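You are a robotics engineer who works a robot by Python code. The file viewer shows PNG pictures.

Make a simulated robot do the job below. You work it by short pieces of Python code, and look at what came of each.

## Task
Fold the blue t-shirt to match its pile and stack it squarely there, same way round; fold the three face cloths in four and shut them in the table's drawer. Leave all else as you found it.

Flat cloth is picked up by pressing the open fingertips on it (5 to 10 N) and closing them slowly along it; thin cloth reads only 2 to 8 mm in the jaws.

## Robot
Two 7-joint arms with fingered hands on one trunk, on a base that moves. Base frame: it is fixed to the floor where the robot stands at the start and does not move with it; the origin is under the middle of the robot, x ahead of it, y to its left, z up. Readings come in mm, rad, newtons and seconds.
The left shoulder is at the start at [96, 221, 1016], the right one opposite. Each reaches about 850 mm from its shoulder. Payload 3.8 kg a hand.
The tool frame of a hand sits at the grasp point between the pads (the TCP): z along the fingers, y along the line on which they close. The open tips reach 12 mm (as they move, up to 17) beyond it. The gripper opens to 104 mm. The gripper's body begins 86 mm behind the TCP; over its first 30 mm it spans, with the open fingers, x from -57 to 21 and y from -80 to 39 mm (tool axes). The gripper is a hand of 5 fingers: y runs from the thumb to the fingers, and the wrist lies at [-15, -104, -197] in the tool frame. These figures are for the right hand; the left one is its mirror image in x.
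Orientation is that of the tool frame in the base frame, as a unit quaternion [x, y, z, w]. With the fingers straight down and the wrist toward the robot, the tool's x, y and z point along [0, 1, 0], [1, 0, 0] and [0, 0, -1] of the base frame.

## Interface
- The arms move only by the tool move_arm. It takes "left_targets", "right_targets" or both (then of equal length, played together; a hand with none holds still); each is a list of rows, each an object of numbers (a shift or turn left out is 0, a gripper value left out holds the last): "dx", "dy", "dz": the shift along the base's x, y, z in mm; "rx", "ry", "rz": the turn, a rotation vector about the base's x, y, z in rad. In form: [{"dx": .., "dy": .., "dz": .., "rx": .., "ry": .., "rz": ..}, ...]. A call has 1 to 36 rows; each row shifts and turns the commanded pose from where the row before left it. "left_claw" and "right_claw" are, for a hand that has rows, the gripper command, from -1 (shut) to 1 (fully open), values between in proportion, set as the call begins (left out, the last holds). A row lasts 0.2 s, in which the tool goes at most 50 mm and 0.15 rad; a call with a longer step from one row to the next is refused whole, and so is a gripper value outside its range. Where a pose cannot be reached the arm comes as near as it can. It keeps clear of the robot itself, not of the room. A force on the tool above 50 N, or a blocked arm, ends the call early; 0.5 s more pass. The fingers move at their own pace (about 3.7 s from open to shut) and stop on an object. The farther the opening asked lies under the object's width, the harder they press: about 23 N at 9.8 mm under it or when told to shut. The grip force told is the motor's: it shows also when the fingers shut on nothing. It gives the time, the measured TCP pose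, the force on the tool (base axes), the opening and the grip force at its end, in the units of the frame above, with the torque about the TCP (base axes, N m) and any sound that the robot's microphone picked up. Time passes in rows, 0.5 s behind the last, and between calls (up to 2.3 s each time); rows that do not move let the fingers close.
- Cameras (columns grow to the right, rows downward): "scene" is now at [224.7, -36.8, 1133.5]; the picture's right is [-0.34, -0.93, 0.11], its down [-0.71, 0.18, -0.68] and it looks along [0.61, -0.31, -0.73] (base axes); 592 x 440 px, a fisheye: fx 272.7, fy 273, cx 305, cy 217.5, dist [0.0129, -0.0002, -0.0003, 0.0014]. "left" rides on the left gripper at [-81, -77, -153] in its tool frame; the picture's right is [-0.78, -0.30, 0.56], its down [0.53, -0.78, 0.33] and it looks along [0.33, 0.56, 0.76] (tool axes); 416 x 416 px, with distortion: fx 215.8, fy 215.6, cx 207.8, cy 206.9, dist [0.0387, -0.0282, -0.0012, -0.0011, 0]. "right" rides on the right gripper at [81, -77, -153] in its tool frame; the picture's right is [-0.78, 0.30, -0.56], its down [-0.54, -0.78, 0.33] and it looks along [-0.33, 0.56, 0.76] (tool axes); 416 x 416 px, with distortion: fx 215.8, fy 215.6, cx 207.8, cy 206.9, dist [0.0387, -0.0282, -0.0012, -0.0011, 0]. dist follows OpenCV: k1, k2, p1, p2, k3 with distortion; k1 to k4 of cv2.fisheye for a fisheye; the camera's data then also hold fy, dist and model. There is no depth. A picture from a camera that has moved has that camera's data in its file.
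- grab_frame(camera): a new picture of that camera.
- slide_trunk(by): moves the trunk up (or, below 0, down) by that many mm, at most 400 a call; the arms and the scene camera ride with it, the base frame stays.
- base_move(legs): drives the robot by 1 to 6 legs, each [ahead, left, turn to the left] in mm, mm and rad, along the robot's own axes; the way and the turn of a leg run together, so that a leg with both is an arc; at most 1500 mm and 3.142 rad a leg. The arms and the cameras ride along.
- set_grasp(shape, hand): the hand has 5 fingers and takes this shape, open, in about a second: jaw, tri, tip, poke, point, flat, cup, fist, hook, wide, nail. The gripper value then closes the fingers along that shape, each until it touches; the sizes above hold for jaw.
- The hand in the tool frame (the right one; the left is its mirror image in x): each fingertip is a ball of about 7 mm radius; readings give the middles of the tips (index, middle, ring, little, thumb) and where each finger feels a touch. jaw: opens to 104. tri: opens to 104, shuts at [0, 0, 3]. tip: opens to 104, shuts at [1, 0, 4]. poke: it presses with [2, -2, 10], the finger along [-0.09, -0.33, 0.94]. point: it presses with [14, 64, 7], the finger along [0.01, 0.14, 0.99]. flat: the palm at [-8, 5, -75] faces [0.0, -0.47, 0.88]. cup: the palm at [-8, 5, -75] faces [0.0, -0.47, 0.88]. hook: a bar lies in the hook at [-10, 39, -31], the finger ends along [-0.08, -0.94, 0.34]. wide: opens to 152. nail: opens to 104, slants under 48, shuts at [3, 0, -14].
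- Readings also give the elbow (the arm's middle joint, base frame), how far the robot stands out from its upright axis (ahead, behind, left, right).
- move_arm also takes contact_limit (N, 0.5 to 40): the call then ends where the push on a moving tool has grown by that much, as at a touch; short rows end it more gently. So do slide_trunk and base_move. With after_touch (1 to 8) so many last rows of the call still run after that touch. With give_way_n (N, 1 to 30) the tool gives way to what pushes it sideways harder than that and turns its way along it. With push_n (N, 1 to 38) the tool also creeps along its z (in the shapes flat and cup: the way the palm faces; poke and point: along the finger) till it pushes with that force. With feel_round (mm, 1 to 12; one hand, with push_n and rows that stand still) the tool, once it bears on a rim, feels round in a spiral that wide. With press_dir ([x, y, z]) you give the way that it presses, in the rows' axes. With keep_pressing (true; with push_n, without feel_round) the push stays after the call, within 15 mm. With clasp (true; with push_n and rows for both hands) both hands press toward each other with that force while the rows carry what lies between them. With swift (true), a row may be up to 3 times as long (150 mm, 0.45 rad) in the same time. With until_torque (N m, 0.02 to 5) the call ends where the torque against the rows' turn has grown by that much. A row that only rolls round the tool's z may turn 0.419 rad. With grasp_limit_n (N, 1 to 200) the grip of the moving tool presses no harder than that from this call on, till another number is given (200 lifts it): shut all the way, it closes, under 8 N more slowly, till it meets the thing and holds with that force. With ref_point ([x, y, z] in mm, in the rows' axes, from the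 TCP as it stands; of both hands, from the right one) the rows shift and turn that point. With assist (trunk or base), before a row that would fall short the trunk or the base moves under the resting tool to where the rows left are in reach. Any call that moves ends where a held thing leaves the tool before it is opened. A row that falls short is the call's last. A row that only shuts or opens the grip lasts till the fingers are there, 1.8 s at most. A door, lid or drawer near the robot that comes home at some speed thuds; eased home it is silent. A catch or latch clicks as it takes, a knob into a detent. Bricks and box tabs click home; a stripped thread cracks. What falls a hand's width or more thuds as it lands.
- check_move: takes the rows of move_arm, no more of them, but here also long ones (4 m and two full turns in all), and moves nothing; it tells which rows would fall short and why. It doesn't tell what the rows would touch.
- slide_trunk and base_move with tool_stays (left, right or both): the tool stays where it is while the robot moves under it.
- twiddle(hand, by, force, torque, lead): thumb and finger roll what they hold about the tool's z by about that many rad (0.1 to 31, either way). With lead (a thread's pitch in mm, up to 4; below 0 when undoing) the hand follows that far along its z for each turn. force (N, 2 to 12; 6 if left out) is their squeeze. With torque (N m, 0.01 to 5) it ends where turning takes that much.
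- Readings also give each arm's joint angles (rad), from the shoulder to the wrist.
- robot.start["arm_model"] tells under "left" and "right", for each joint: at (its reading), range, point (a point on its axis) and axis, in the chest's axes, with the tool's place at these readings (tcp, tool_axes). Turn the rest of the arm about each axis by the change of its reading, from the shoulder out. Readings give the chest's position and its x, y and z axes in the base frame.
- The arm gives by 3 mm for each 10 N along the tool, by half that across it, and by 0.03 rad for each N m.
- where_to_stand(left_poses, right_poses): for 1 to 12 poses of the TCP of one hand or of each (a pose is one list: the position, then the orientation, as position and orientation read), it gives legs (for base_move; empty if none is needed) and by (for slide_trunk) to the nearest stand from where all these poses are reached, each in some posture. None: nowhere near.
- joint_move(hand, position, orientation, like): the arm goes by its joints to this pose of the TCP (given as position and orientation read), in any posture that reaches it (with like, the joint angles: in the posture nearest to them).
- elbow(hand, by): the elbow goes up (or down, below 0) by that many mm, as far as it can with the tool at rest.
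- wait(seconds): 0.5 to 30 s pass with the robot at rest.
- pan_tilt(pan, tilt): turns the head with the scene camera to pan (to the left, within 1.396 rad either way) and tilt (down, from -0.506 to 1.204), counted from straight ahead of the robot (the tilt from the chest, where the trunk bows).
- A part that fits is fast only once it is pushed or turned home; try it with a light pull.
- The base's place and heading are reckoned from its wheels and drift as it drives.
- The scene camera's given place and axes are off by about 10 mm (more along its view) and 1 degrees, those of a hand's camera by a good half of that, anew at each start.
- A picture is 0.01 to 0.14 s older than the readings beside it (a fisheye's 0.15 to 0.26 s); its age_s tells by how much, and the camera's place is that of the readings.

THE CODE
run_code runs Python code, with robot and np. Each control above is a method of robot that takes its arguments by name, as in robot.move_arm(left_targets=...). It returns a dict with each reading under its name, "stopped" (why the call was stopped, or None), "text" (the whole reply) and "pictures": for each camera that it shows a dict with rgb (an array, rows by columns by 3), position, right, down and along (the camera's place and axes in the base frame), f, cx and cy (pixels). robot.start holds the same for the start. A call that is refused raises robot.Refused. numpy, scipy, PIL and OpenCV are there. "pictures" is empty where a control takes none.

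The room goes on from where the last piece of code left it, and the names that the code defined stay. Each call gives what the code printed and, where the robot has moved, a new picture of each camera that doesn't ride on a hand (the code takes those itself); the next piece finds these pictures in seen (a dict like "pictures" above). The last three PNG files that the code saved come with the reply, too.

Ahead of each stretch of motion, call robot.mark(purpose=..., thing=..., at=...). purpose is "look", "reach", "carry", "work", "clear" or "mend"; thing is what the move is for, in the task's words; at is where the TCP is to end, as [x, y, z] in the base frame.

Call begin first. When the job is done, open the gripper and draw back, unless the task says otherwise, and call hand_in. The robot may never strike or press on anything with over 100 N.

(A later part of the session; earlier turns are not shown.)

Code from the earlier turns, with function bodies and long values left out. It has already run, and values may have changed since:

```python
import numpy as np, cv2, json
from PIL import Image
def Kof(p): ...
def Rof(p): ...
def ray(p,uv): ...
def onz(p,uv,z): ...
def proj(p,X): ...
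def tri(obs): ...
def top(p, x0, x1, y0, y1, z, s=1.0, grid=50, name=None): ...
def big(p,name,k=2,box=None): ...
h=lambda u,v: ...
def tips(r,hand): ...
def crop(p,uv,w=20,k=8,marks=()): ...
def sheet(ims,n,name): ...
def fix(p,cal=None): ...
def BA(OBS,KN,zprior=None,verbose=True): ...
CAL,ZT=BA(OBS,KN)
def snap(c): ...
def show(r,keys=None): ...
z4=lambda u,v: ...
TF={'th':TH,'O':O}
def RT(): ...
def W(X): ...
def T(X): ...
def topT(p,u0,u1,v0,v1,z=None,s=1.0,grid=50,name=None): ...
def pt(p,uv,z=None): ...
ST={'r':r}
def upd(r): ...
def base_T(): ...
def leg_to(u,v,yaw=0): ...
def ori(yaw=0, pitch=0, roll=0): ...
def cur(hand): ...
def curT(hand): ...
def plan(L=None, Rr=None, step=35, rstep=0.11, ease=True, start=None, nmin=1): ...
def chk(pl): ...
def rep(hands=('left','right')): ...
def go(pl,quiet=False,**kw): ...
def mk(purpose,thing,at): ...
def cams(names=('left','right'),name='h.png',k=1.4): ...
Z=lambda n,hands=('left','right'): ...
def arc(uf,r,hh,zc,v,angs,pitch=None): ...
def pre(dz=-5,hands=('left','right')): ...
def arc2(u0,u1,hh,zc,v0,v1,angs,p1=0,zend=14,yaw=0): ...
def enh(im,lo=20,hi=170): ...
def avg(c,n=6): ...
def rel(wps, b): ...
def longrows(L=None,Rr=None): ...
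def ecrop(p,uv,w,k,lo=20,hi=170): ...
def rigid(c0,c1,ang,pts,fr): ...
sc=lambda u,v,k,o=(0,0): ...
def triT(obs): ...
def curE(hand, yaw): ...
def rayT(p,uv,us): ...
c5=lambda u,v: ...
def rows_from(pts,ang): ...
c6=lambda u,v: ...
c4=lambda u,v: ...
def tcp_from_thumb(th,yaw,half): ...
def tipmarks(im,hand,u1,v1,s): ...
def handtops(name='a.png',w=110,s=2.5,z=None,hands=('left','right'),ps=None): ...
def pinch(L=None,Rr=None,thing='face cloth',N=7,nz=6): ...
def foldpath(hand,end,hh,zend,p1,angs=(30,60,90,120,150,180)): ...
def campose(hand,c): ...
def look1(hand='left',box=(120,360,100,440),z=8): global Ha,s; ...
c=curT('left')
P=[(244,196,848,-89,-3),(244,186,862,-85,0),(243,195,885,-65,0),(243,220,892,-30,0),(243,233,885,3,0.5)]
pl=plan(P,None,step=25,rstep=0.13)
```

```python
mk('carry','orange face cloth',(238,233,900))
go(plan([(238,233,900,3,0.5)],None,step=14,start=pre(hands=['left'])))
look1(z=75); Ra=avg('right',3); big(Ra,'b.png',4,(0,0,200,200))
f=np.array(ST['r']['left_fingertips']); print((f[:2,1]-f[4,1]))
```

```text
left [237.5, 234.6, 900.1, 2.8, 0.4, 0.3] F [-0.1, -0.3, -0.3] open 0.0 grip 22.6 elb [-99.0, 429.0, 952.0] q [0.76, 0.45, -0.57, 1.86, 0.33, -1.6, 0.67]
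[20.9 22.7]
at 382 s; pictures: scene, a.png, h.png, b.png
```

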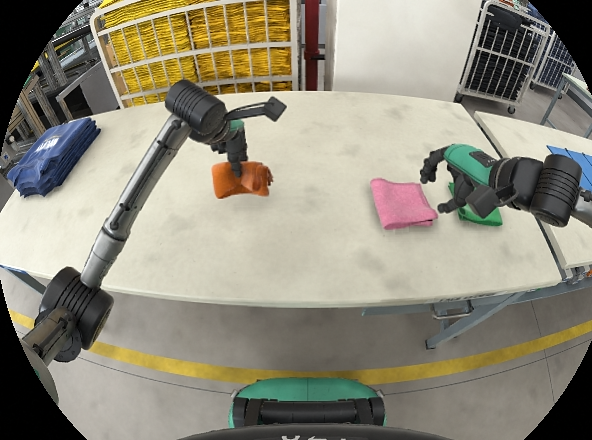

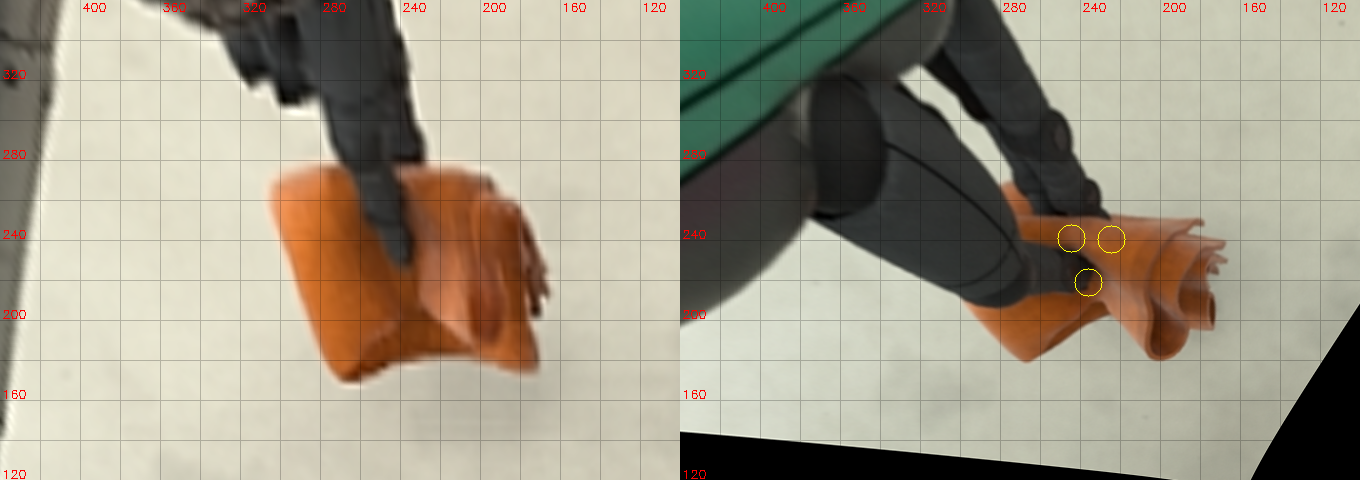

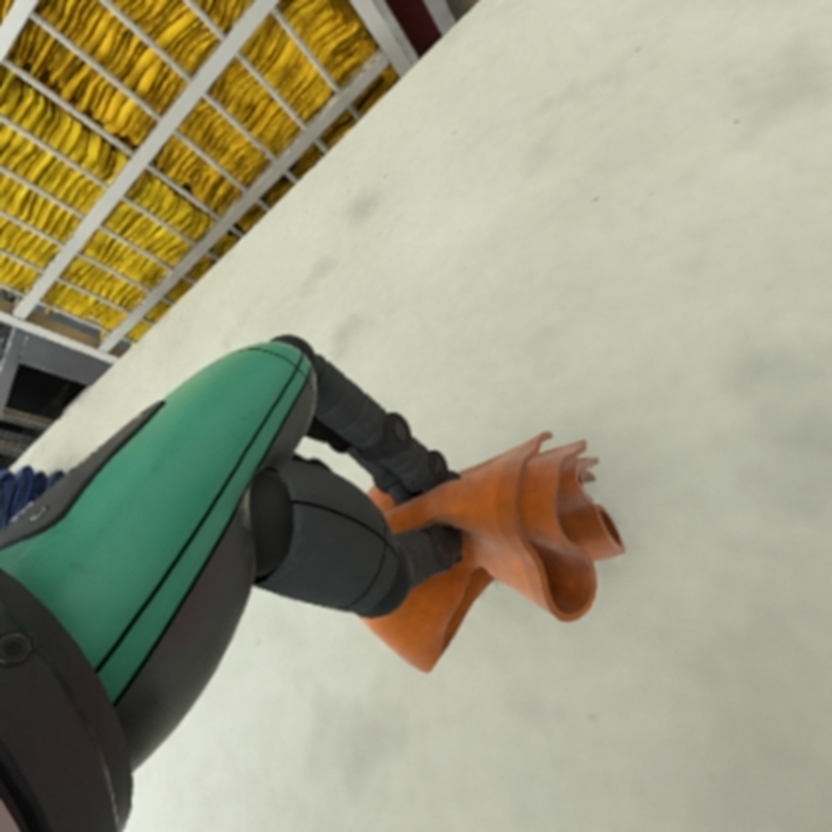

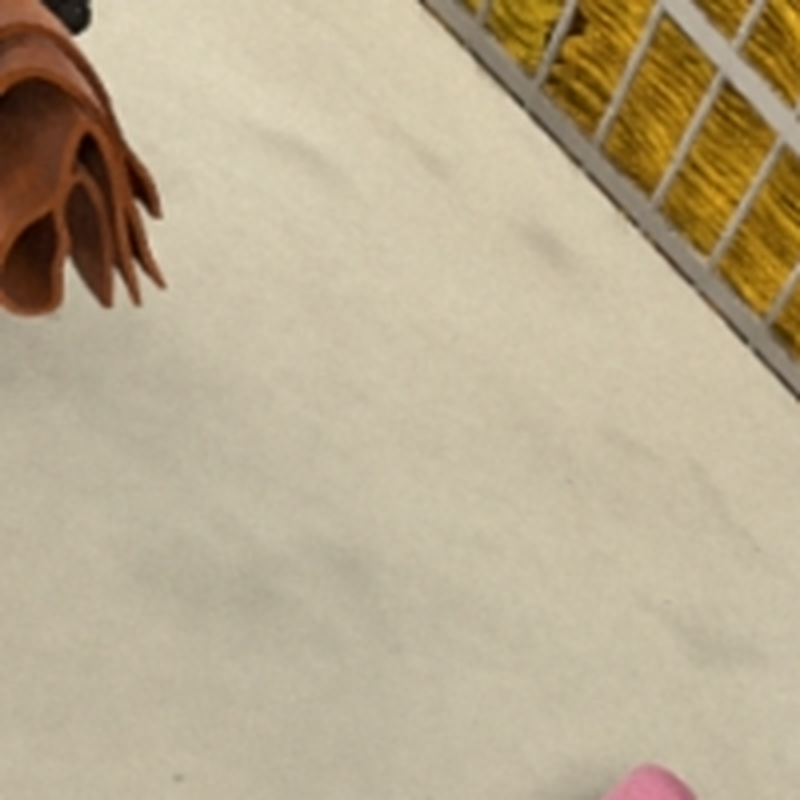

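```python
def ck(b,L=None,Rr=None):
    t=robot.check_move(**longrows(rel(L,b) if L else None,rel(Rr,b) if Rr else None))['text']
    return ' | '.join(l for l in t.split('\n') if 'fingertips' not in l)[:330]
print(ST['r']['stands out'])
for k in('left','right'): print(k,[np.round(j['range'],2).tolist() for j in robot.start['arm_model'][k]['joints']] if 'joints' in robot.start['arm_model'][k] else robot.start['arm_model'][k])
for b in[(-560,-100,0),(-520,-100,0),(-520,-40,0),(-480,-40,0)]:
    print(b)
    for p in(60,72):
        print(' pull',p,ck(b,Rr=[(-120,-222,800,0,45),(-90,-222,712,0,p),(-15,-222,707,0,p),(-150,-222,707,0,p),(-200,-222,707,0,p),(-250,-222,707,0,p),(-300,-222,707,0,p)]))
    print(' green',ck(b,Rr=[(100,-324,900,0,5),(218,-324,880,0,0),(218,-324,818,0,0)]))
    print(' pinkR',ck(b,Rr=[(100,-115,900,0,5),(215,-115,880,0,0),(215,-115,818,0,0)]))
```

```text
[610.0, 390.0, 410.0, 580.0]
left {'at': [1.33605, 0.42272, -0.89082, 1.80327, 0.5592, -1.70082, 0.91106], 'range': [[-1.15192, 2.96706], [-0.40143, 2.56563], [-2.56563, 2.56563], [0.03491, 2.51327], [-2.86234, 2.86234], [-2.00713, 2.00713], [-3.00197, 3.00197]], 'point': [[39.6, 152.2, 0.2], [39.6, 221.2, 0.2], [117.3, 257.1, -18.4], [312.1, 320.0, -45.8], [366.0, 244.6, 11.8], [419.4, 69.7, 139.3], [464.5, 69.6, 107.8]], 'axis': [[0.0, -1.0, 0.0001], [0.2323, 0.0001, 0.9726], [-0.887, -0.4102, 0.2119], [0.0702, -0.5735, -0.8162], [-0.2397, 0.7845, -0.5719], [-0.4542, -0.6112, -0.6481], [-0.8197, 0.0017, 0.5728]], 'slides': [False, False, False, False, False, False, False], 'tcp': [579.8, 54.4, -15.9], 'tool_axes': [[0.0027, 1.0, 0.0008], [0.9508, -0.0028, 0.3099], [0.3099, -0.0001, -0.9508]]}
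right {'at': [0.81804, 2.09457, -0.43249, 2.24083, 1.69332, -0.81681, 0.53512], 'range': [[-1.15192, 2.96706], [-0.40143, 2.56563], [-2.56563, 2.56563], [0.03491, 2.51327], [-2.86234, 2.86234], [-2.00713, 2.00713], [-3.00197, 3.00197]], 'point': [[39.6, -152.0, 0.2], [39.6, -221.0, 0.2], [7.6, -296.9, 30.1], [-40.8, -480.1, 112.3], [63.6, -464.8, 139.7], [269.0, -381.5, 164.9], [313.8, -381.6, 133.0]], 'axis': [[0.0, -1.0, 0.0001], [-0.6834, 0.0, -0.73], [-0.3651, -0.8659, 0.3419], [-0.2875, 0.4542, 0.8432], [0.9208, 0.3734, 0.1128], [0.2968, -0.8583, 0.4186], [0.8149, -0.0009, -0.5796]], 'slides': [False, False, False, False, False, False, False], 'tcp': [428.1, -366.9, 8.3], 'tool_axes': [[-0.0014, 1.0, -0.0036], [0.9533, 0.0025, 0.302], [0.302, -0.003, -0.9533]]}
(-560, -100, 0)
 pull 60 right hand would fall short: row 4, 5, 6, 7 (row 4: the arm would meet the robot's body; short by 7.0 mm and 0.0 rad; no clear posture reaches the last pose from here; it does with the base 71.0 mm ahead and 71.0 to the left; it does with the tool turned by [0.244, 0.332, 0.314] rad about the base axes; with assist the robot loo
 pull 72 right hand would fall short: row 5, 6, 7 (row 5: the arm would meet the robot's body; short by 51.0 mm and 0.0 rad; no clear posture reaches the last pose from here; it does with the base 71.0 mm ahead and 71.0 to the left; with assist the robot looks for a place from which the rows are in reach)
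 green right hand would fall short: row 2, 3 (row 2: the arm is stretched; short by 9.0 mm and 0.0 rad; the last pose is in reach with the trunk moved by -150.0 mm; with assist the robot looks for a place from which the rows are in reach)
 pinkR right hand would fall short: row 2, 3 (row 2: the arm is stretched; short by 33.0 mm and 0.017 rad; the last pose is in reach with the trunk moved by -200.0 mm; with assist the robot looks for a place from which the rows are in reach)
(-520, -100, 0)
 pull 60 right hand would fall short: row 4, 5, 6, 7 (row 4: the arm would meet the robot's body; short by 48.0 mm and 0.0 rad; no clear posture reaches the last pose from here; it does with the base 71.0 mm ahead and 71.0 to the left; with assist the robot looks for a place from which the rows are in reach)
 pull 72 right hand would fall short: row 4, 5, 6, 7 (row 4: the arm would meet the robot's body; short by 41.0 mm and 0.0 rad; no clear posture reaches the last pose from here; it does with the base 71.0 mm ahead and 71.0 to the left; with assist the robot looks for a place from which the rows are in reach)
 green every row is in reach
 pinkR right hand would fall short: row 3 (row 3: the arm is stretched; short by 30.0 mm and 0.0 rad; the last pose is in reach with the trunk moved by -150.0 mm; with assist the robot looks for a place from which the rows are in reach)
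(-520, -40, 0)
 pull 60 right hand would fall short: row 4, 5, 6, 7 (row 4: the arm would meet the robot's body; short by 30.0 mm and 0.0 rad; the last pose is in reach with the trunk moved by -100.0 mm; with assist the robot looks for a place from which the rows are in reach)
 pull 72 right hand would fall short: row 4, 5, 6, 7 (row 4: the arm would meet the robot's body; short by 27.0 mm and 0.0 rad; the last pose is in reach with the trunk moved by -200.0 mm; with assist the robot looks for a place from which the rows are in reach)
 green every row is in reach
 pinkR every row is in reach
(-480, -40, 0)
 pull 60 right hand would fall short: row 1, 2, 4, 5, 6, 7 (row 1: joint 4 at its end (1 is at the shoulder); short by 135.0 mm and 0.471 rad; the last pose is in reach with the trunk moved by -100.0 mm; with assist the robot looks for a place from which the rows are in reach)
 pull 72 right hand would fall short: row 1, 2, 3, 4, 5, 6, 7 (row 1: joint 4 at its end (1 is at the shoulder); short by 135.0 mm and 0.471 rad; the last pose is in reach with the trunk moved by -200.0 mm; with assist the robot looks for a place from which the rows are in reach)
 green every row is in reach
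 pinkR every row is in reach
at 382 s; pictures: scene
```

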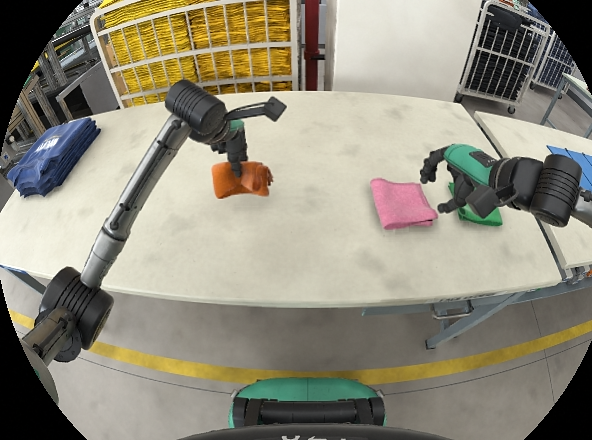

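```python
import re
def ck(b,L=None,Rr=None):
    t=robot.check_move(**longrows(rel(L,b) if L else None,rel(Rr,b) if Rr else None))['text']
    t=' | '.join(l for l in t.split('\n') if 'fingertips' not in l)
    return t.split('; with assist')[0].replace(' hand would fall short','').replace('(1 is at the shoulder)','')[:200]
for b in[(-520,20,0),(-520,60,0),(-500,40,-15),(-500,0,-20),(-520,-20,-12)]:
    print(b)
    for p in(55,68):
        print(' pull',p,ck(b,Rr=[(-40,-240,850,0,35),(-100,-222,715,0,p),(-15,-222,707,0,p),(-150,-222,707,0,p),(-200,-222,707,0,p),(-250,-222,707,0,p),(-300,-222,707,0,p)]))
    print(' green',ck(b,Rr=[(100,-324,900,0,5),(218,-324,880,0,0),(218,-324,818,0,0)]))
    print(' pinkR',ck(b,Rr=[(100,-115,900,0,5),(215,-115,880,0,0),(215,-115,818,0,0)]))
    for y in(-45,-85):
        print(' placeL',y,ck(b,L=[(-60,0,900,y/2,0),(-100,-105,850,y,0),(-100,-105,680,y,0)]))
    for y in(0,45):
        print(' placeR',y,ck(b,Rr=[(-20,-300,900,y/2,0),(-110,-340,850,y,0),(-110,-340,680,y,0)]))
```

```text
(-520, 20, 0)
 pull 55 every row is in reach
 pull 68 every row is in reach
 green every row is in reach
 pinkR every row is in reach
 placeL -45 every row is in reach
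 placeL -85 every row is in reach
 placeR 0 every row is in reach
 placeR 45 every row is in reach
(-520, 60, 0)
 pull 55 every row is in reach
 pull 68 every row is in reach
 green right: row 3 (row 3: the arm is stretched; short by 26.0 mm and 0.0 rad; the last pose is in reach with the trunk moved by -100.0 mm
 pinkR every row is in reach
 placeL -45 every row is in reach
 placeL -85 every row is in reach
 placeR 0 every row is in reach
 placeR 45 every row is in reach
(-500, 40, -15)
 pull 55 every row is in reach
 pull 68 every row is in reach
 green right: row 2, 3 (row 2: the arm is stretched; short by 24.0 mm and 0.017 rad; the last pose is in reach with the trunk moved by -200.0 mm
 pinkR right: row 2, 3 (row 2: the arm is stretched; short by 7.0 mm and 0.0 rad; the last pose is in reach with the trunk moved by -150.0 mm
 placeL -45 every row is in reach
 placeL -85 every row is in reach
 placeR 0 every row is in reach
 placeR 45 every row is in reach
(-500, 0, -20)
 pull 55 right: row 5, 6, 7 (row 5: the arm would meet the robot's body; short by 34.0 mm and 0.0 rad; another posture of the arm reaches the last pose
 pull 68 right: row 5, 6, 7 (row 5: the arm would meet the robot's body; short by 34.0 mm and 0.0 rad; the last pose is in reach with the trunk moved by -50.0 mm
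 green right: row 2, 3 (row 2: the arm is stretched; short by 34.0 mm and 0.017 rad; the last pose is in reach with the trunk moved by -200.0 mm
 pinkR right: row 2, 3 (row 2: joint 2 at its end ; short by 28.0 mm and 0.017 rad; the last pose is in reach with the trunk moved by -100.0 mm
 placeL -45 every row is in reach
 placeL -85 every row is in reach
 placeR 0 every row is in reach
 placeR 45 every row is in reach
(-520, -20, -12)
 pull 55 right: row 5, 6, 7 (row 5: the arm would meet the robot's body; short by 48.0 mm and 0.0 rad; the last pose is in reach with the trunk moved by -50.0 mm
 pull 68 right: row 5, 6, 7 (row 5: the arm would meet the robot's body; short by 48.0 mm and 0.0 rad; the last pose is in reach with the trunk moved by -100.0 mm
 green right: row 2, 3 (row 2: the arm is stretched; short by 21.0 mm and 0.017 rad; the last pose is in reach with the trunk moved by -200.0 mm
 pinkR right: row 2, 3 (row 2: the arm is stretched; short by 21.0 mm and 0.017 rad; the last pose is in reach with the trunk moved by -200.0 mm
 placeL -45 every row is in reach
 placeL -85 every row is in reach
 placeR 0 every row is in reach
 placeR 45 every row is in reach
at 382 s; pictures: scene
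```

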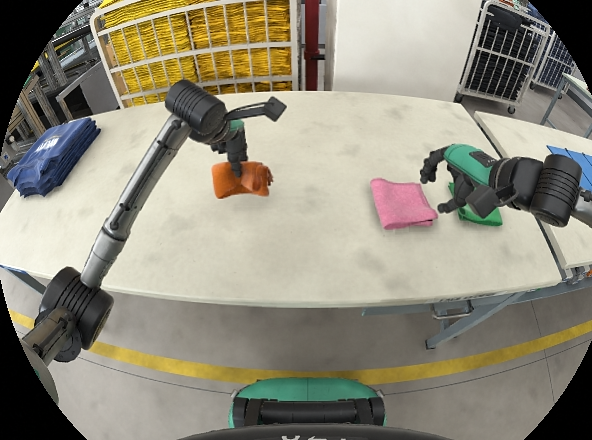

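```python
print(T([0,0,0]),np.degrees(TF['th']))
p=robot.start['pictures']; Image.fromarray(np.hstack([cv2.resize(p[c]['rgb'],None,fx=600/p[c]['rgb'].shape[0],fy=600/p[c]['rgb'].shape[0]) for c in('scene','right')])).save('a.png')
```

```text
[-584.40202025  -99.09282548    0.        ] -9.62369578828075
at 382 s; pictures: a.png
```

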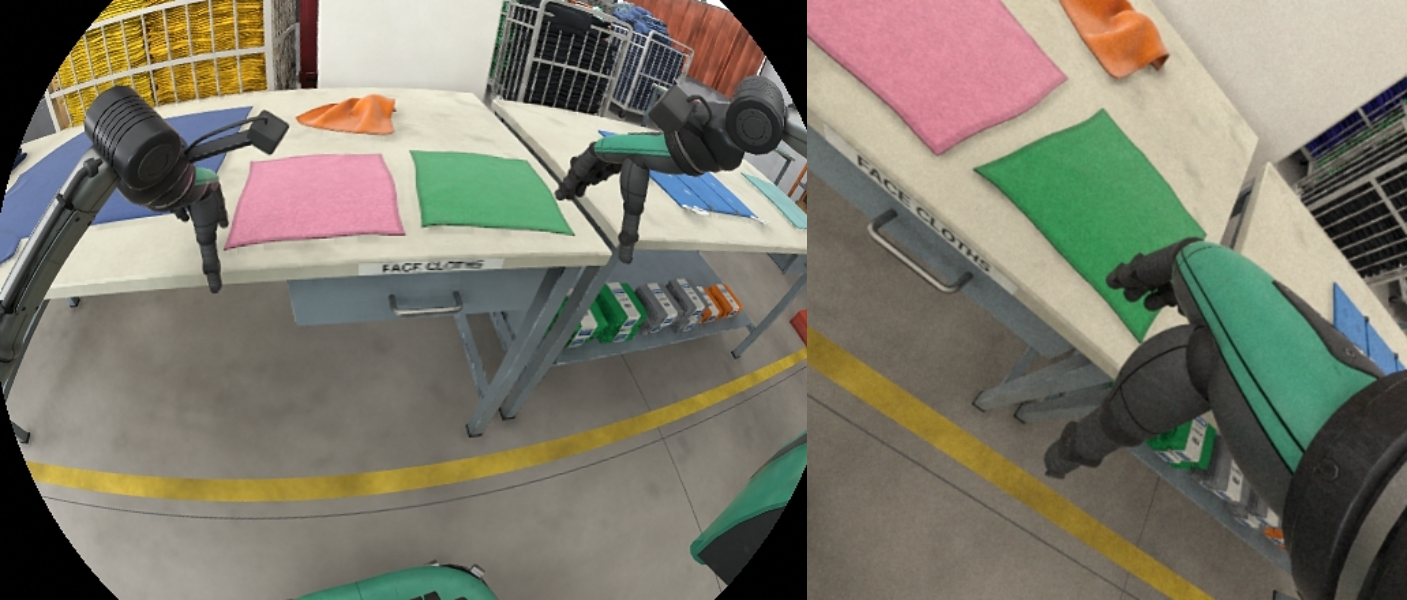

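```python
mk('carry','orange face cloth',(48,153,900))
upd(robot.base_move(legs=[leg_to(-515,15,0)])); rep(); print(base_T())
s1=avg('scene',4); Ra1=avg('right',4); big(s1,'s.png',2); big(Ra1,'h.png',2)
f=np.array(ST['r']['left_fingertips']); print((f[:2,1]-f[4,1]))
```

```text
left [52.0, 151.4, 900.1, 3.1, 0.3, 0.3] F [0.0, -0.2, -0.1] open 0.0 grip 23.5 elb [-284.0, 346.0, 952.0] q [0.76, 0.44, -0.57, 1.86, 0.32, -1.61, 0.68]
right [-62.2, -203.3, 934.7, 14.8, 15.0, 0.1] F [-0.8, 0.1, -0.4] open 41.6 grip 0.0 elb [-430.0, -496.0, 1139.0] q [0.87, 1.52, -0.95, 2.44, 0.67, -0.81, 0.98]
(np.float64(-515.6), np.float64(15.9), np.float64(-0.001))
[20.9 22.7]
at 385 s; pictures: scene, s.png, h.png
```

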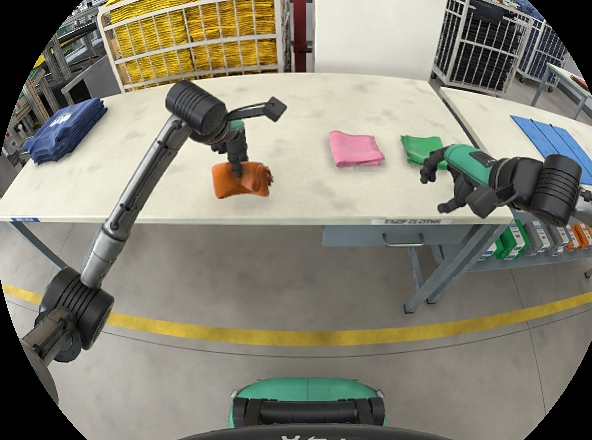

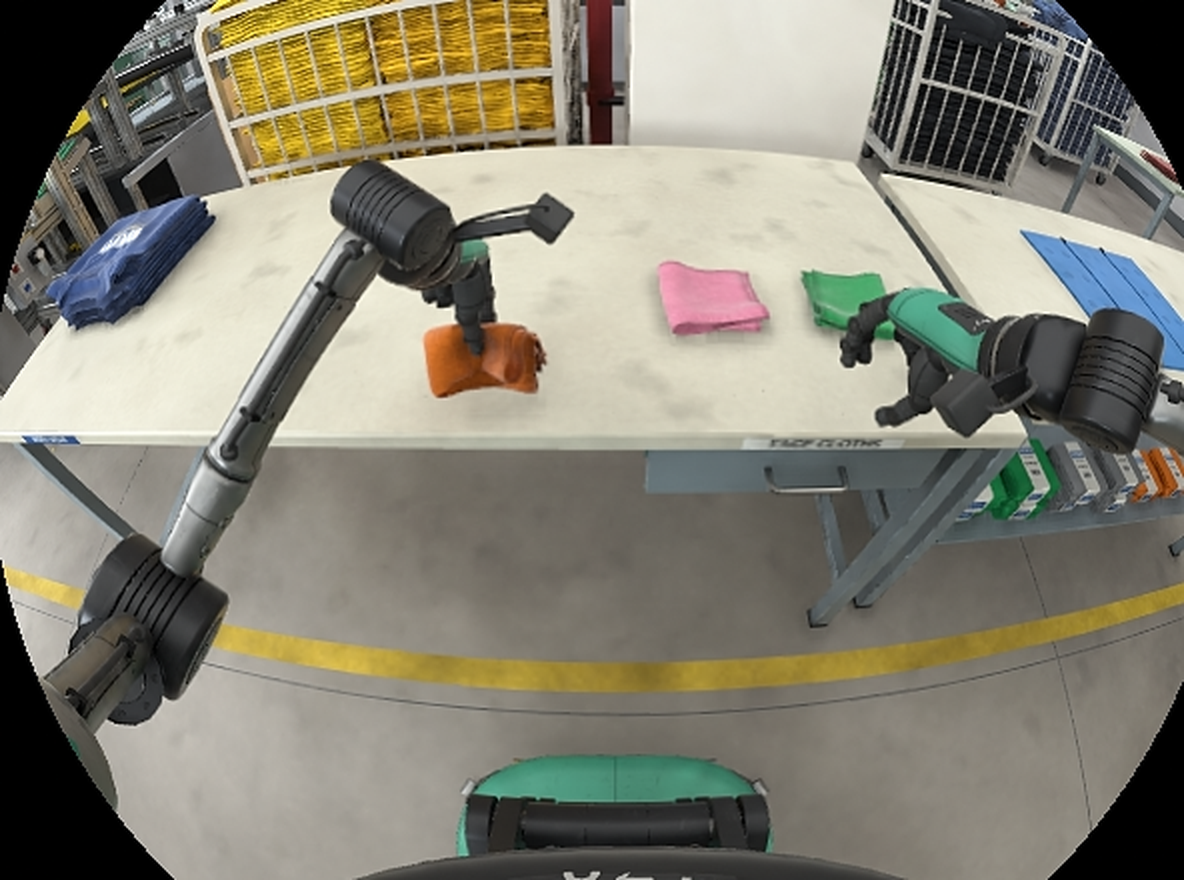

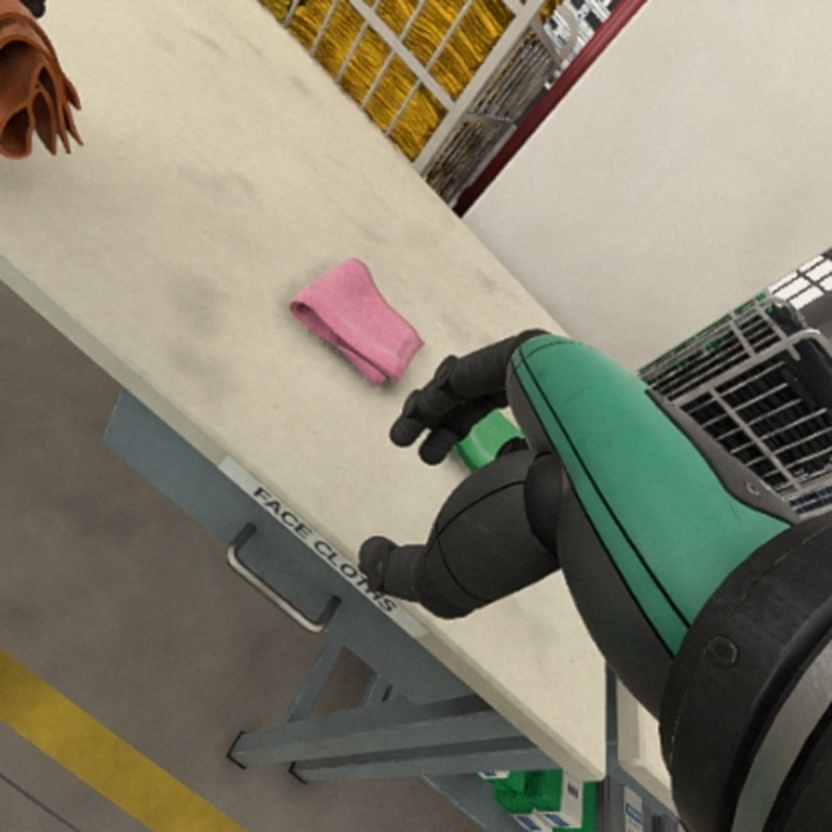

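```python
big(s1,'s.png',10,(375,212,435,252)); big(Ra1,'h.png',8,(100,245,200,335))
```

```text
at 385 s; pictures: s.png, h.png
```

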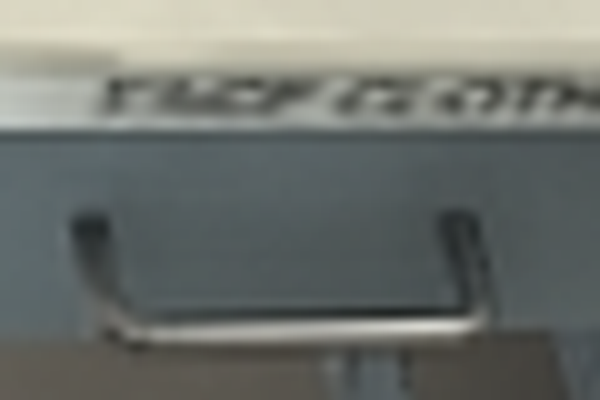

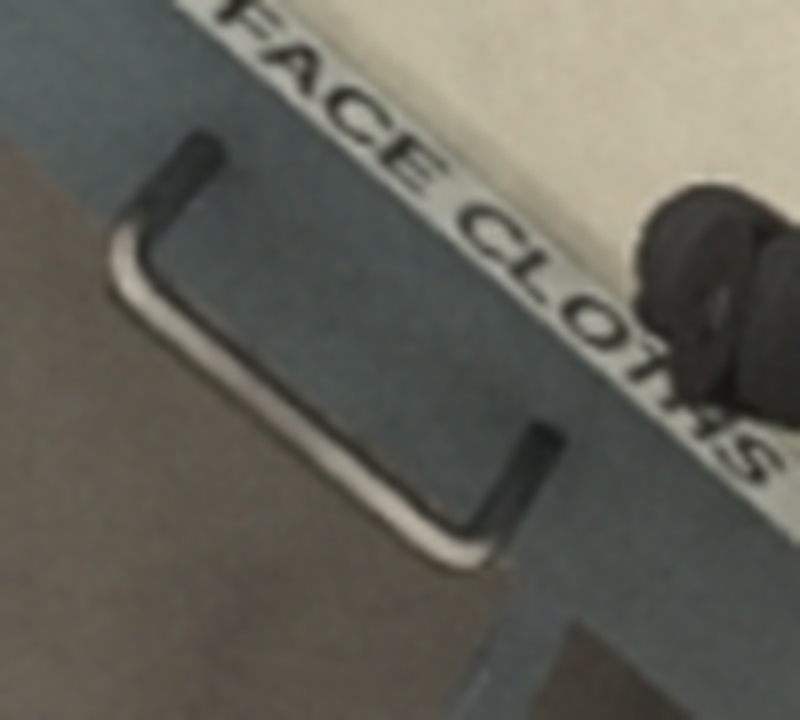

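```python
S=lambda x,y:(375+x/10-.5,212+y/10-.5); H=lambda x,y:(100+x/8-.5,245+y/8-.5)
for nm,a,b in(('footL',S(88,222),H(208,145)),('footR',S(457,220),H(547,435)),('bendL',S(118,325),H(126,262)),('bendR',S(474,315),H(470,548))):
    print(nm,triT([(fix(s1),a),(fix(Ra1),b)]))
print('panel BL',triT([(fix(s1),(645/2-.5,492/2-.5)),(fix(Ra1),(104/2-.5,441/2-.5))]))
print('label TL',triT([(fix(s1),(743/2-.5,439/2-.5)),(fix(Ra1),(229/2-.5,457/2-.5))]))
print('edge',pt(Ra1,[(229/2-.5,457/2-.5),(430/2-.5,631/2-.5)],ZT).round(0), pt(s1,[(743/2-.5,436/2-.5),(600/2,435/2-.5),(300/2,433/2)],ZT).round(0))
```

```text
footL (array([   2., -169.,  724.]), array([1.7, 1.7]))
footR (array([  -3., -263.,  730.]), array([1.2, 1.2]))
bendL (array([ -26., -172.,  722.]), array([1.8, 1.8]))
bendR (array([ -32., -260.,  731.]), array([1.5, 1.5]))
panel BL (array([ 10., -23., 661.]), array([1.8, 1.8]))
label TL (array([ -11., -122.,  797.]), array([2.3, 2.3]))
edge [[ -17. -123.  803.]
 [ -17. -316.  803.]] [[  -8. -121.  803.]
 [  -5.   30.  803.]
 [  -1.  386.  803.]]
at 385 s; pictures: none, as the robot has not moved
```

```python
P=[(-75,-212,865,9,32),(-92,-217,780,2,56),(-80,-217,728,0,70)]
pl=plan(None,P,step=35,rstep=0.12); t=chk(pl)
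if 'every row' in t:
    mk('reach',"table's drawer handle",P[-1])
    go(pl,right_claw=30/52-1)
    s2=avg('scene',4); Ra2=avg('right',4); big(Ra2,'h.png',2.5)
    print(ST['r']['right_fingertips'])
```

```text
every row is in reach
right [-80.5, -216.8, 728.1, -0.2, 70.2, 0.2] F [-4.6, 0.3, 0.6] open 30.8 grip 0.1 elb [-420.0, -408.0, 950.0] q [0.34, 0.86, -1.38, 1.53, -1.64, -1.45, 2.49]
Traceback (most recent call last):
  File "code113", line 6, in <module>
    s2=avg('scene',4); Ra2=avg('right',4); big(Ra2,'h.png',2.5)
                                           ~~~^^^^^^^^^^^^^^^^^
  File "code2", line 57, in big
    Image.fromarray(im).resize((im.shape[1]*k,im.shape[0]*k),Image.LANCZOS).save(name)
    ~~~~~~~~~~~~~~~~~~~~~~~~~~^^^^^^^^^^^^^^^^^^^^^^^^^^^^^^^^^^^^^^^^^^^^^
TypeError: 'float' object cannot be interpreted as an integer
at 388 s; pictures: scene
```

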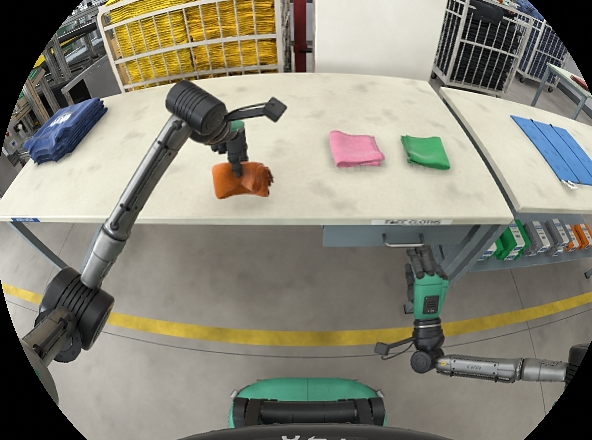

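```python
big(Ra2,'h.png',2); big(Ra2,'b.png',6,(120,190,270,330)); big(s2,'s.png',8,(370,212,460,300))
print(ST['r']['right_fingertips'])
```

```text
[[9.2, 21.9, 4.0], [-9.1, 22.6, 3.9], [-25.0, -7.7, -54.9], [-36.4, -8.5, -62.0], [-0.5, -21.3, 3.3]]
at 388 s; pictures: h.png, b.png, s.png
```

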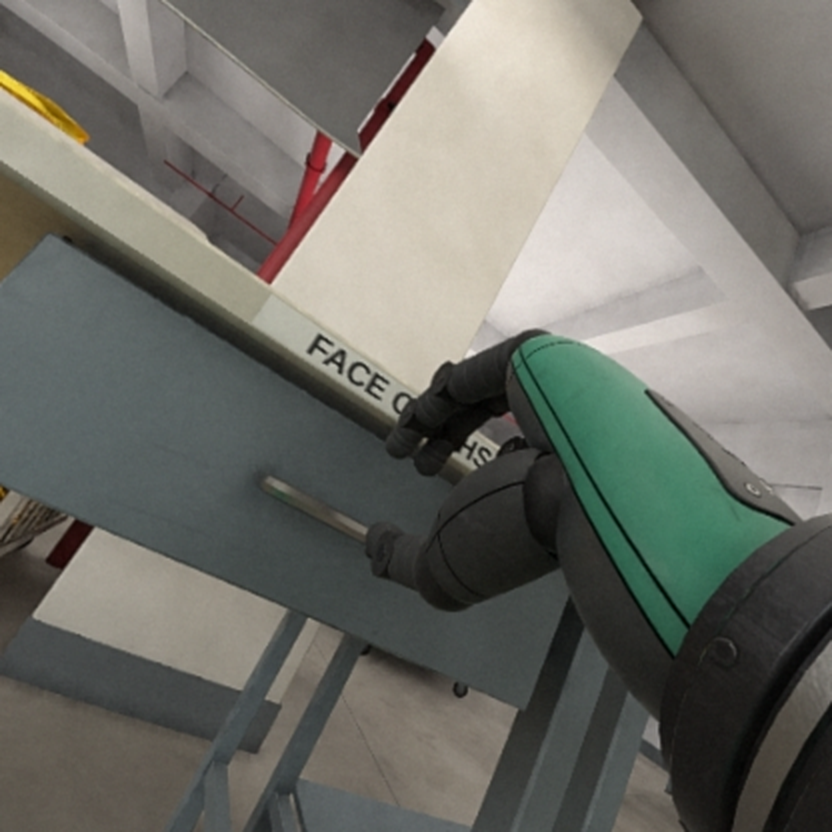

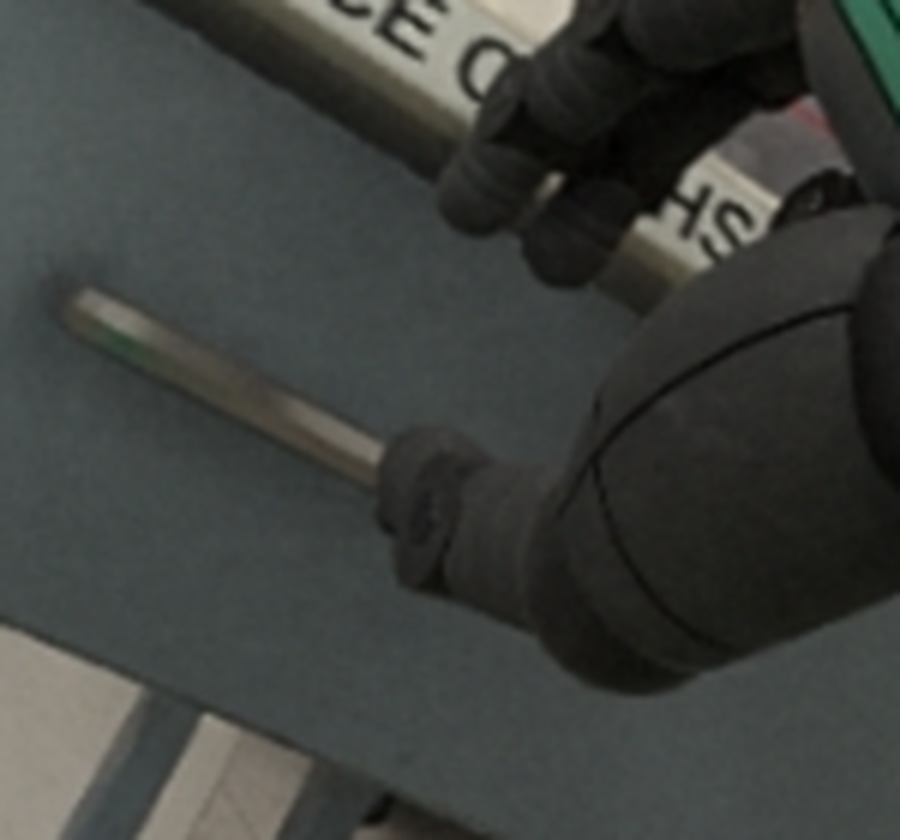

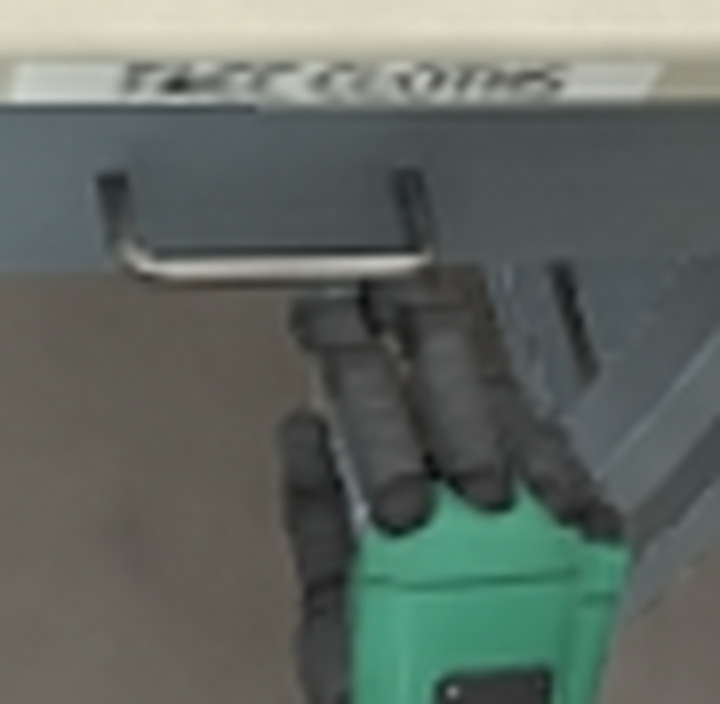

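```python
H2=lambda x,y:(120+x/6-.5,190+y/6-.5)
print('cam',T(fix(Ra2)['position']).round(0))
for q in(H2(100,315),H2(250,392),H2(370,456)): print(rayT(fix(Ra2),q,[-35,-25,-15,0]))
print('footL',triT([(fix(Ra1),H(208,145)),(fix(Ra2),H2(84,306))]), triT([(fix(s1),S(88,222)),(fix(Ra2),H2(84,306))]))
print('label TL',triT([(fix(Ra1),(229/2-.5,457/2-.5)),(fix(Ra2),(272/2-.5,293/2-.5))]))
print('label BL',triT([(fix(Ra1),(218/2-.5,467/2-.5)),(fix(Ra2),(251/2-.5,323/2-.5))]))
for z in(712,716,720): print(z,'R1',pt(Ra1,[H(208,145),H(547,435),H(150,308),H(290,420),H(420,528)],z).round(0)[:,:2].tolist(),'\n    S',pt(s1,[S(88,222),S(457,220),S(160,332),S(300,328),S(440,322)],z).round(0)[:,:2].tolist())
print('panel TL',rayT(fix(Ra2),(52/2-.5,236/2-.5),[5,15,25]),'BR',rayT(fix(Ra2),(524/2-.5,708/2-.5),[5,15,25]))
```

```text
cam [-260. -137.  712.]
[[-35.0, -171.0, 705.0], [-25.0, -173.0, 705.0], [-15.0, -174.0, 705.0], [0.0, -177.0, 704.0]]
[[-35.0, -200.0, 706.0], [-25.0, -203.0, 705.0], [-15.0, -206.0, 705.0], [0.0, -210.0, 705.0]]
[[-35.0, -225.0, 706.0], [-25.0, -229.0, 705.0], [-15.0, -233.0, 705.0], [0.0, -239.0, 705.0]]
footL (array([  11., -172.,  704.]), array([2.5, 2.5])) (array([  17., -176.,  704.]), array([0.2, 0.2]))
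label TL (array([ -11., -121.,  794.]), array([1.4, 1.4]))
label BL (array([ -10., -120.,  774.]), array([0.3, 0.3]))
712 R1 [[7.0, -170.0], [6.0, -269.0], [-27.0, -183.0], [-27.0, -219.0], [-27.0, -255.0]] 
    S [[12.0, -173.0], [10.0, -272.0], [-21.0, -185.0], [-21.0, -222.0], [-20.0, -260.0]]
716 R1 [[4.0, -169.0], [3.0, -268.0], [-29.0, -183.0], [-29.0, -219.0], [-29.0, -254.0]] 
    S [[9.0, -171.0], [7.0, -270.0], [-23.0, -184.0], [-23.0, -220.0], [-23.0, -258.0]]
720 R1 [[2.0, -169.0], [1.0, -266.0], [-31.0, -182.0], [-31.0, -218.0], [-31.0, -253.0]] 
    S [[6.0, -170.0], [5.0, -268.0], [-25.0, -182.0], [-25.0, -218.0], [-25.0, -256.0]]
panel TL [[5.0, -23.0, 759.0], [15.0, -19.0, 761.0], [25.0, -15.0, 763.0]] BR [[5.0, -416.0, 650.0], [15.0, -427.0, 647.0], [25.0, -437.0, 645.0]]
at 388 s; pictures: none, as the robot has not moved
```

```python
mk('reach',"table's drawer handle",(-15,-221,704))
r=go(plan(None,[(-15,-221,703.6,0,70)],step=12),contact_limit=8)
if not r['stopped']:
    mk('work',"table's drawer handle",(-15,-221,704))
    r=go(Z(2,['right']),right_claw=-1)
print(ST['r']['right_fingertips'])
s2=avg('scene',3); Ra2=avg('right',3); big(Ra2,'b.png',5,(120,170,290,330)); big(s2,'s.png',8,(370,205,460,290))
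```

```text
right [-14.9, -220.5, 703.6, 0.1, 70.1, 0.1] F [-4.4, 0.1, 0.9] open 30.8 grip 0.0 elb [-389.0, -374.0, 930.0] q [0.44, 0.71, -1.35, 1.26, -1.64, -1.35, 2.61]
right [-14.3, -221.0, 700.7, 0.2, 70.0, -0.2] F [-4.4, 0.2, -1.6] open 0.0 grip 22.5 elb [-388.0, -373.0, 929.0] q [0.44, 0.71, -1.35, 1.25, -1.64, -1.35, 2.61]
['right_touch: [-, -, -, -, [-0.6, -5.5, -2.6]]']
[[5.1, 1.1, 2.2], [-9.1, -3.3, 1.5], [-24.2, -6.4, -59.6], [-36.6, -8.4, -66.5], [0.2, -7.2, 2.3]]
at 393 s; pictures: scene, b.png, s.png
```

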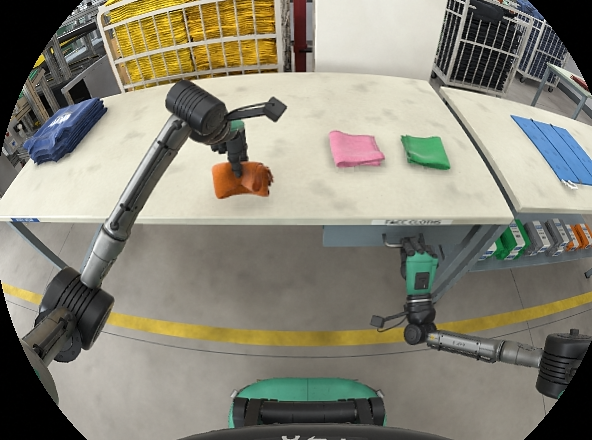

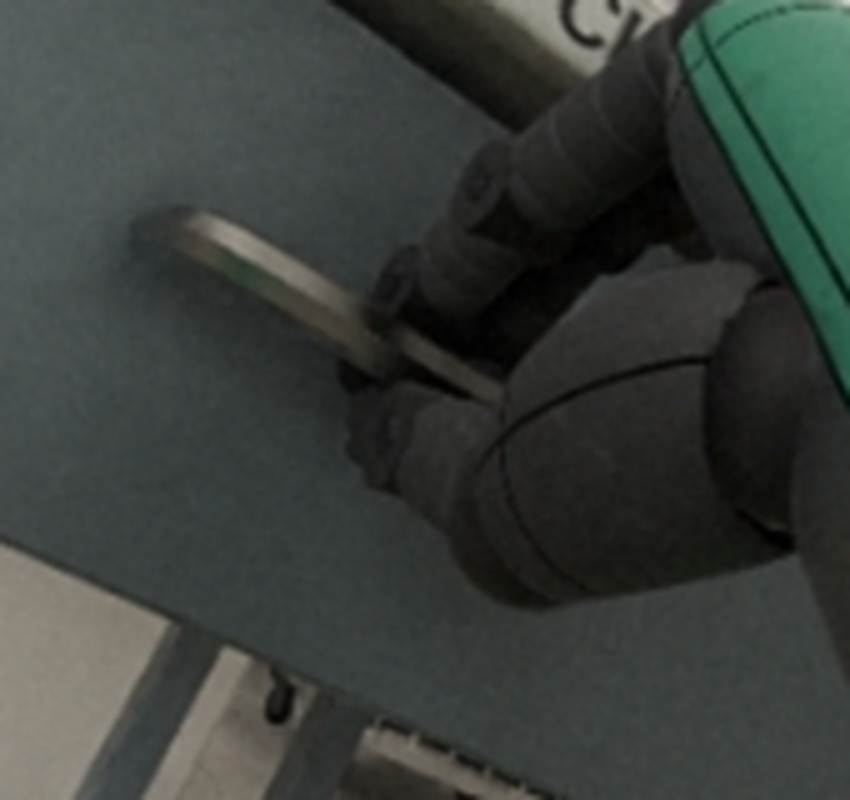

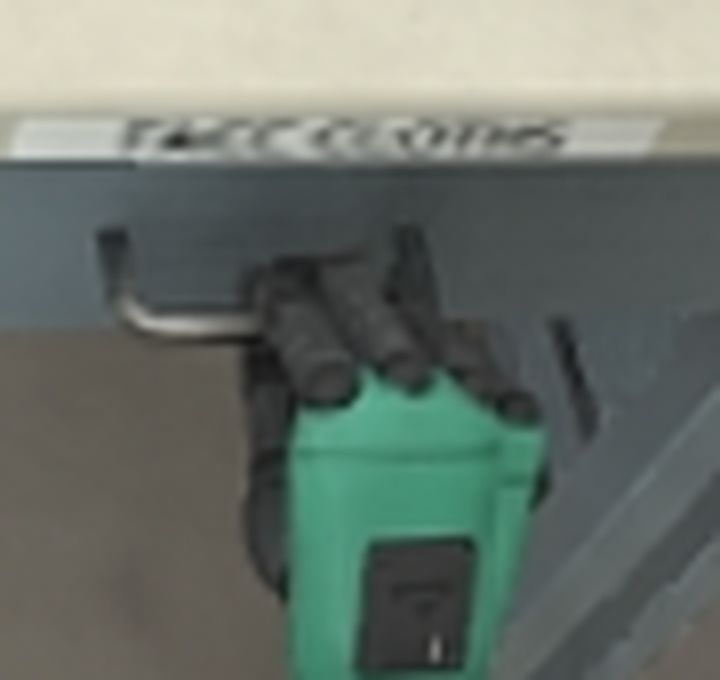

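```python
c=curT('right'); H0=c.copy(); print(c)
P=[(c[0]-170,c[1],c[2],c[3],c[4],c[5])]
pl=plan(None,P,step=12); t=chk(pl)
mk('work',"table's drawer",P[-1])
r=go(pl,give_way_n=8)
print(ST['r']['right_fingertips'])
s2=avg('scene',3); big(s2,'s.png',4,(280,180,560,400)); cams()
```

```text
[-1.42988360e+01 -2.21000574e+02  7.00700000e+02  2.18983022e-01
  7.00016324e+01 -1.51571347e-01]
every row is in reach
right [-175.8, -219.9, 702.4, -0.4, 70.3, 0.4] F [10.8, 4.9, -3.1] open 0.0 grip 22.7 elb [-458.0, -408.0, 945.0] q [0.16, 0.86, -1.41, 1.52, -1.75, -1.63, 2.5]
['right_touch: [[6.1, 2.9, -11.2], [-8.3, -2.3, -3.8], -, -, [0.5, -4.6, -4.1]]']
[[5.2, 2.1, 3.1], [-10.1, -3.4, 1.4], [-25.3, -3.7, -65.8], [-36.6, -5.3, -69.9], [0.2, -7.2, 2.3]]
at 397 s; pictures: scene, s.png, h.png
```

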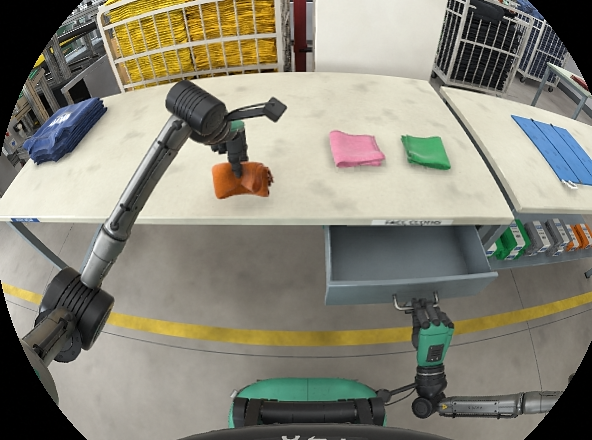

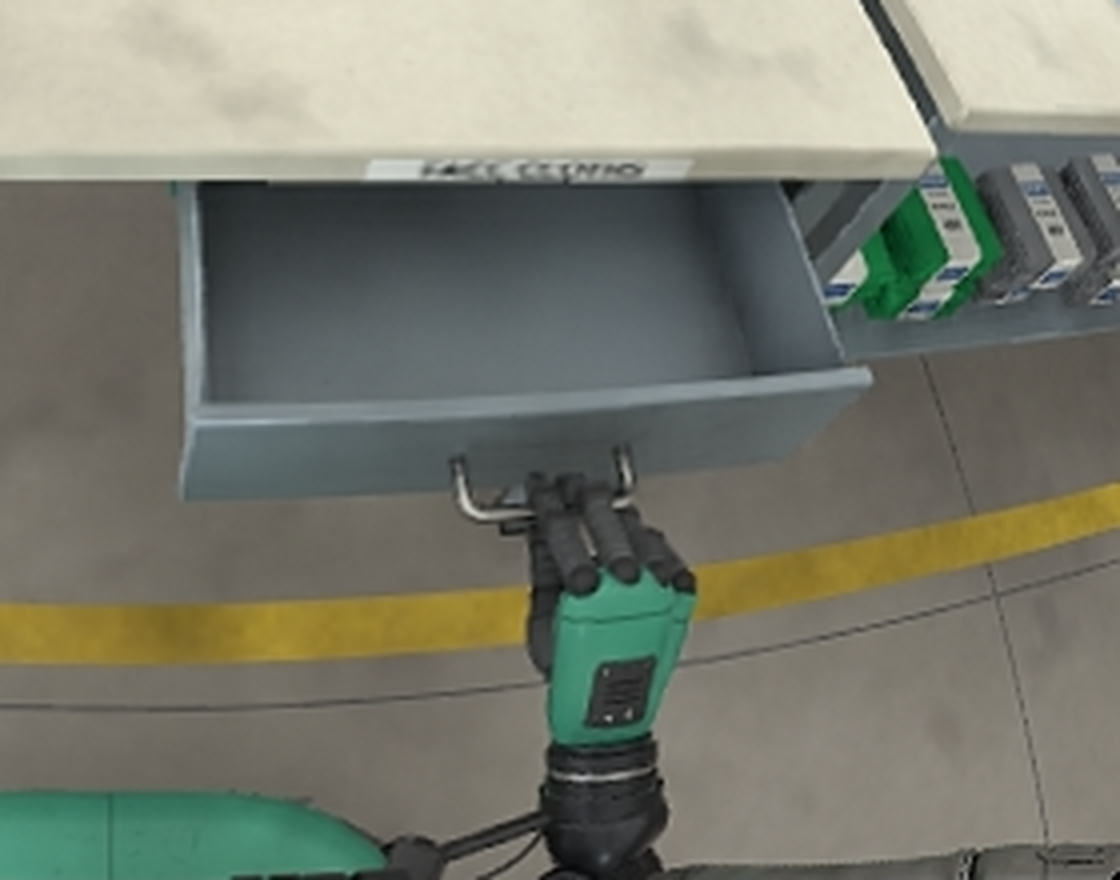

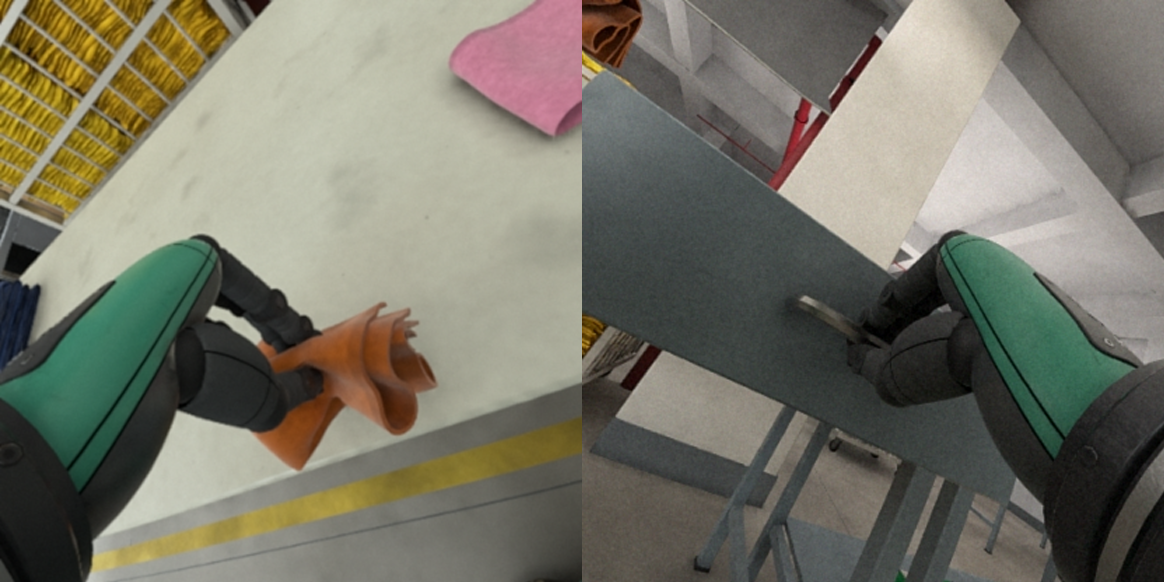

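```python
c=curT('right')
P=[(-325,c[1]+1,c[2]-1,c[3],c[4],c[5])]
pl=plan(None,P,step=12); t=chk(pl); print(len(pl['right_targets']))
if 'every row' in t:
    mk('work',"table's drawer",P[-1])
    r=go(pl,give_way_n=8,contact_limit=14)
    print(ST['r']['right_fingertips'])
    s2=avg('scene',3); big(s2,'s.png',4,(280,200,570,440))
```

```text
every row is in reach
15
right [-324.9, -218.2, 702.4, 0.3, 70.2, -0.4] F [10.7, 4.1, 0.8] open 0.0 grip 22.5 elb [-512.0, -407.0, 948.0] q [-0.08, 0.86, -1.5, 1.51, -1.9, -1.91, 2.45]
['right_touch: [[5.9, 5.3, -11.0], [-8.6, -0.7, -3.4], -, -, [0.9, -4.4, -4.2]]']
[[5.2, 3.3, 3.8], [-10.1, -3.4, 1.4], [-25.3, -3.7, -65.8], [-36.6, -5.3, -69.9], [1.1, -6.1, 1.8]]
at 404 s; pictures: scene, s.png
```

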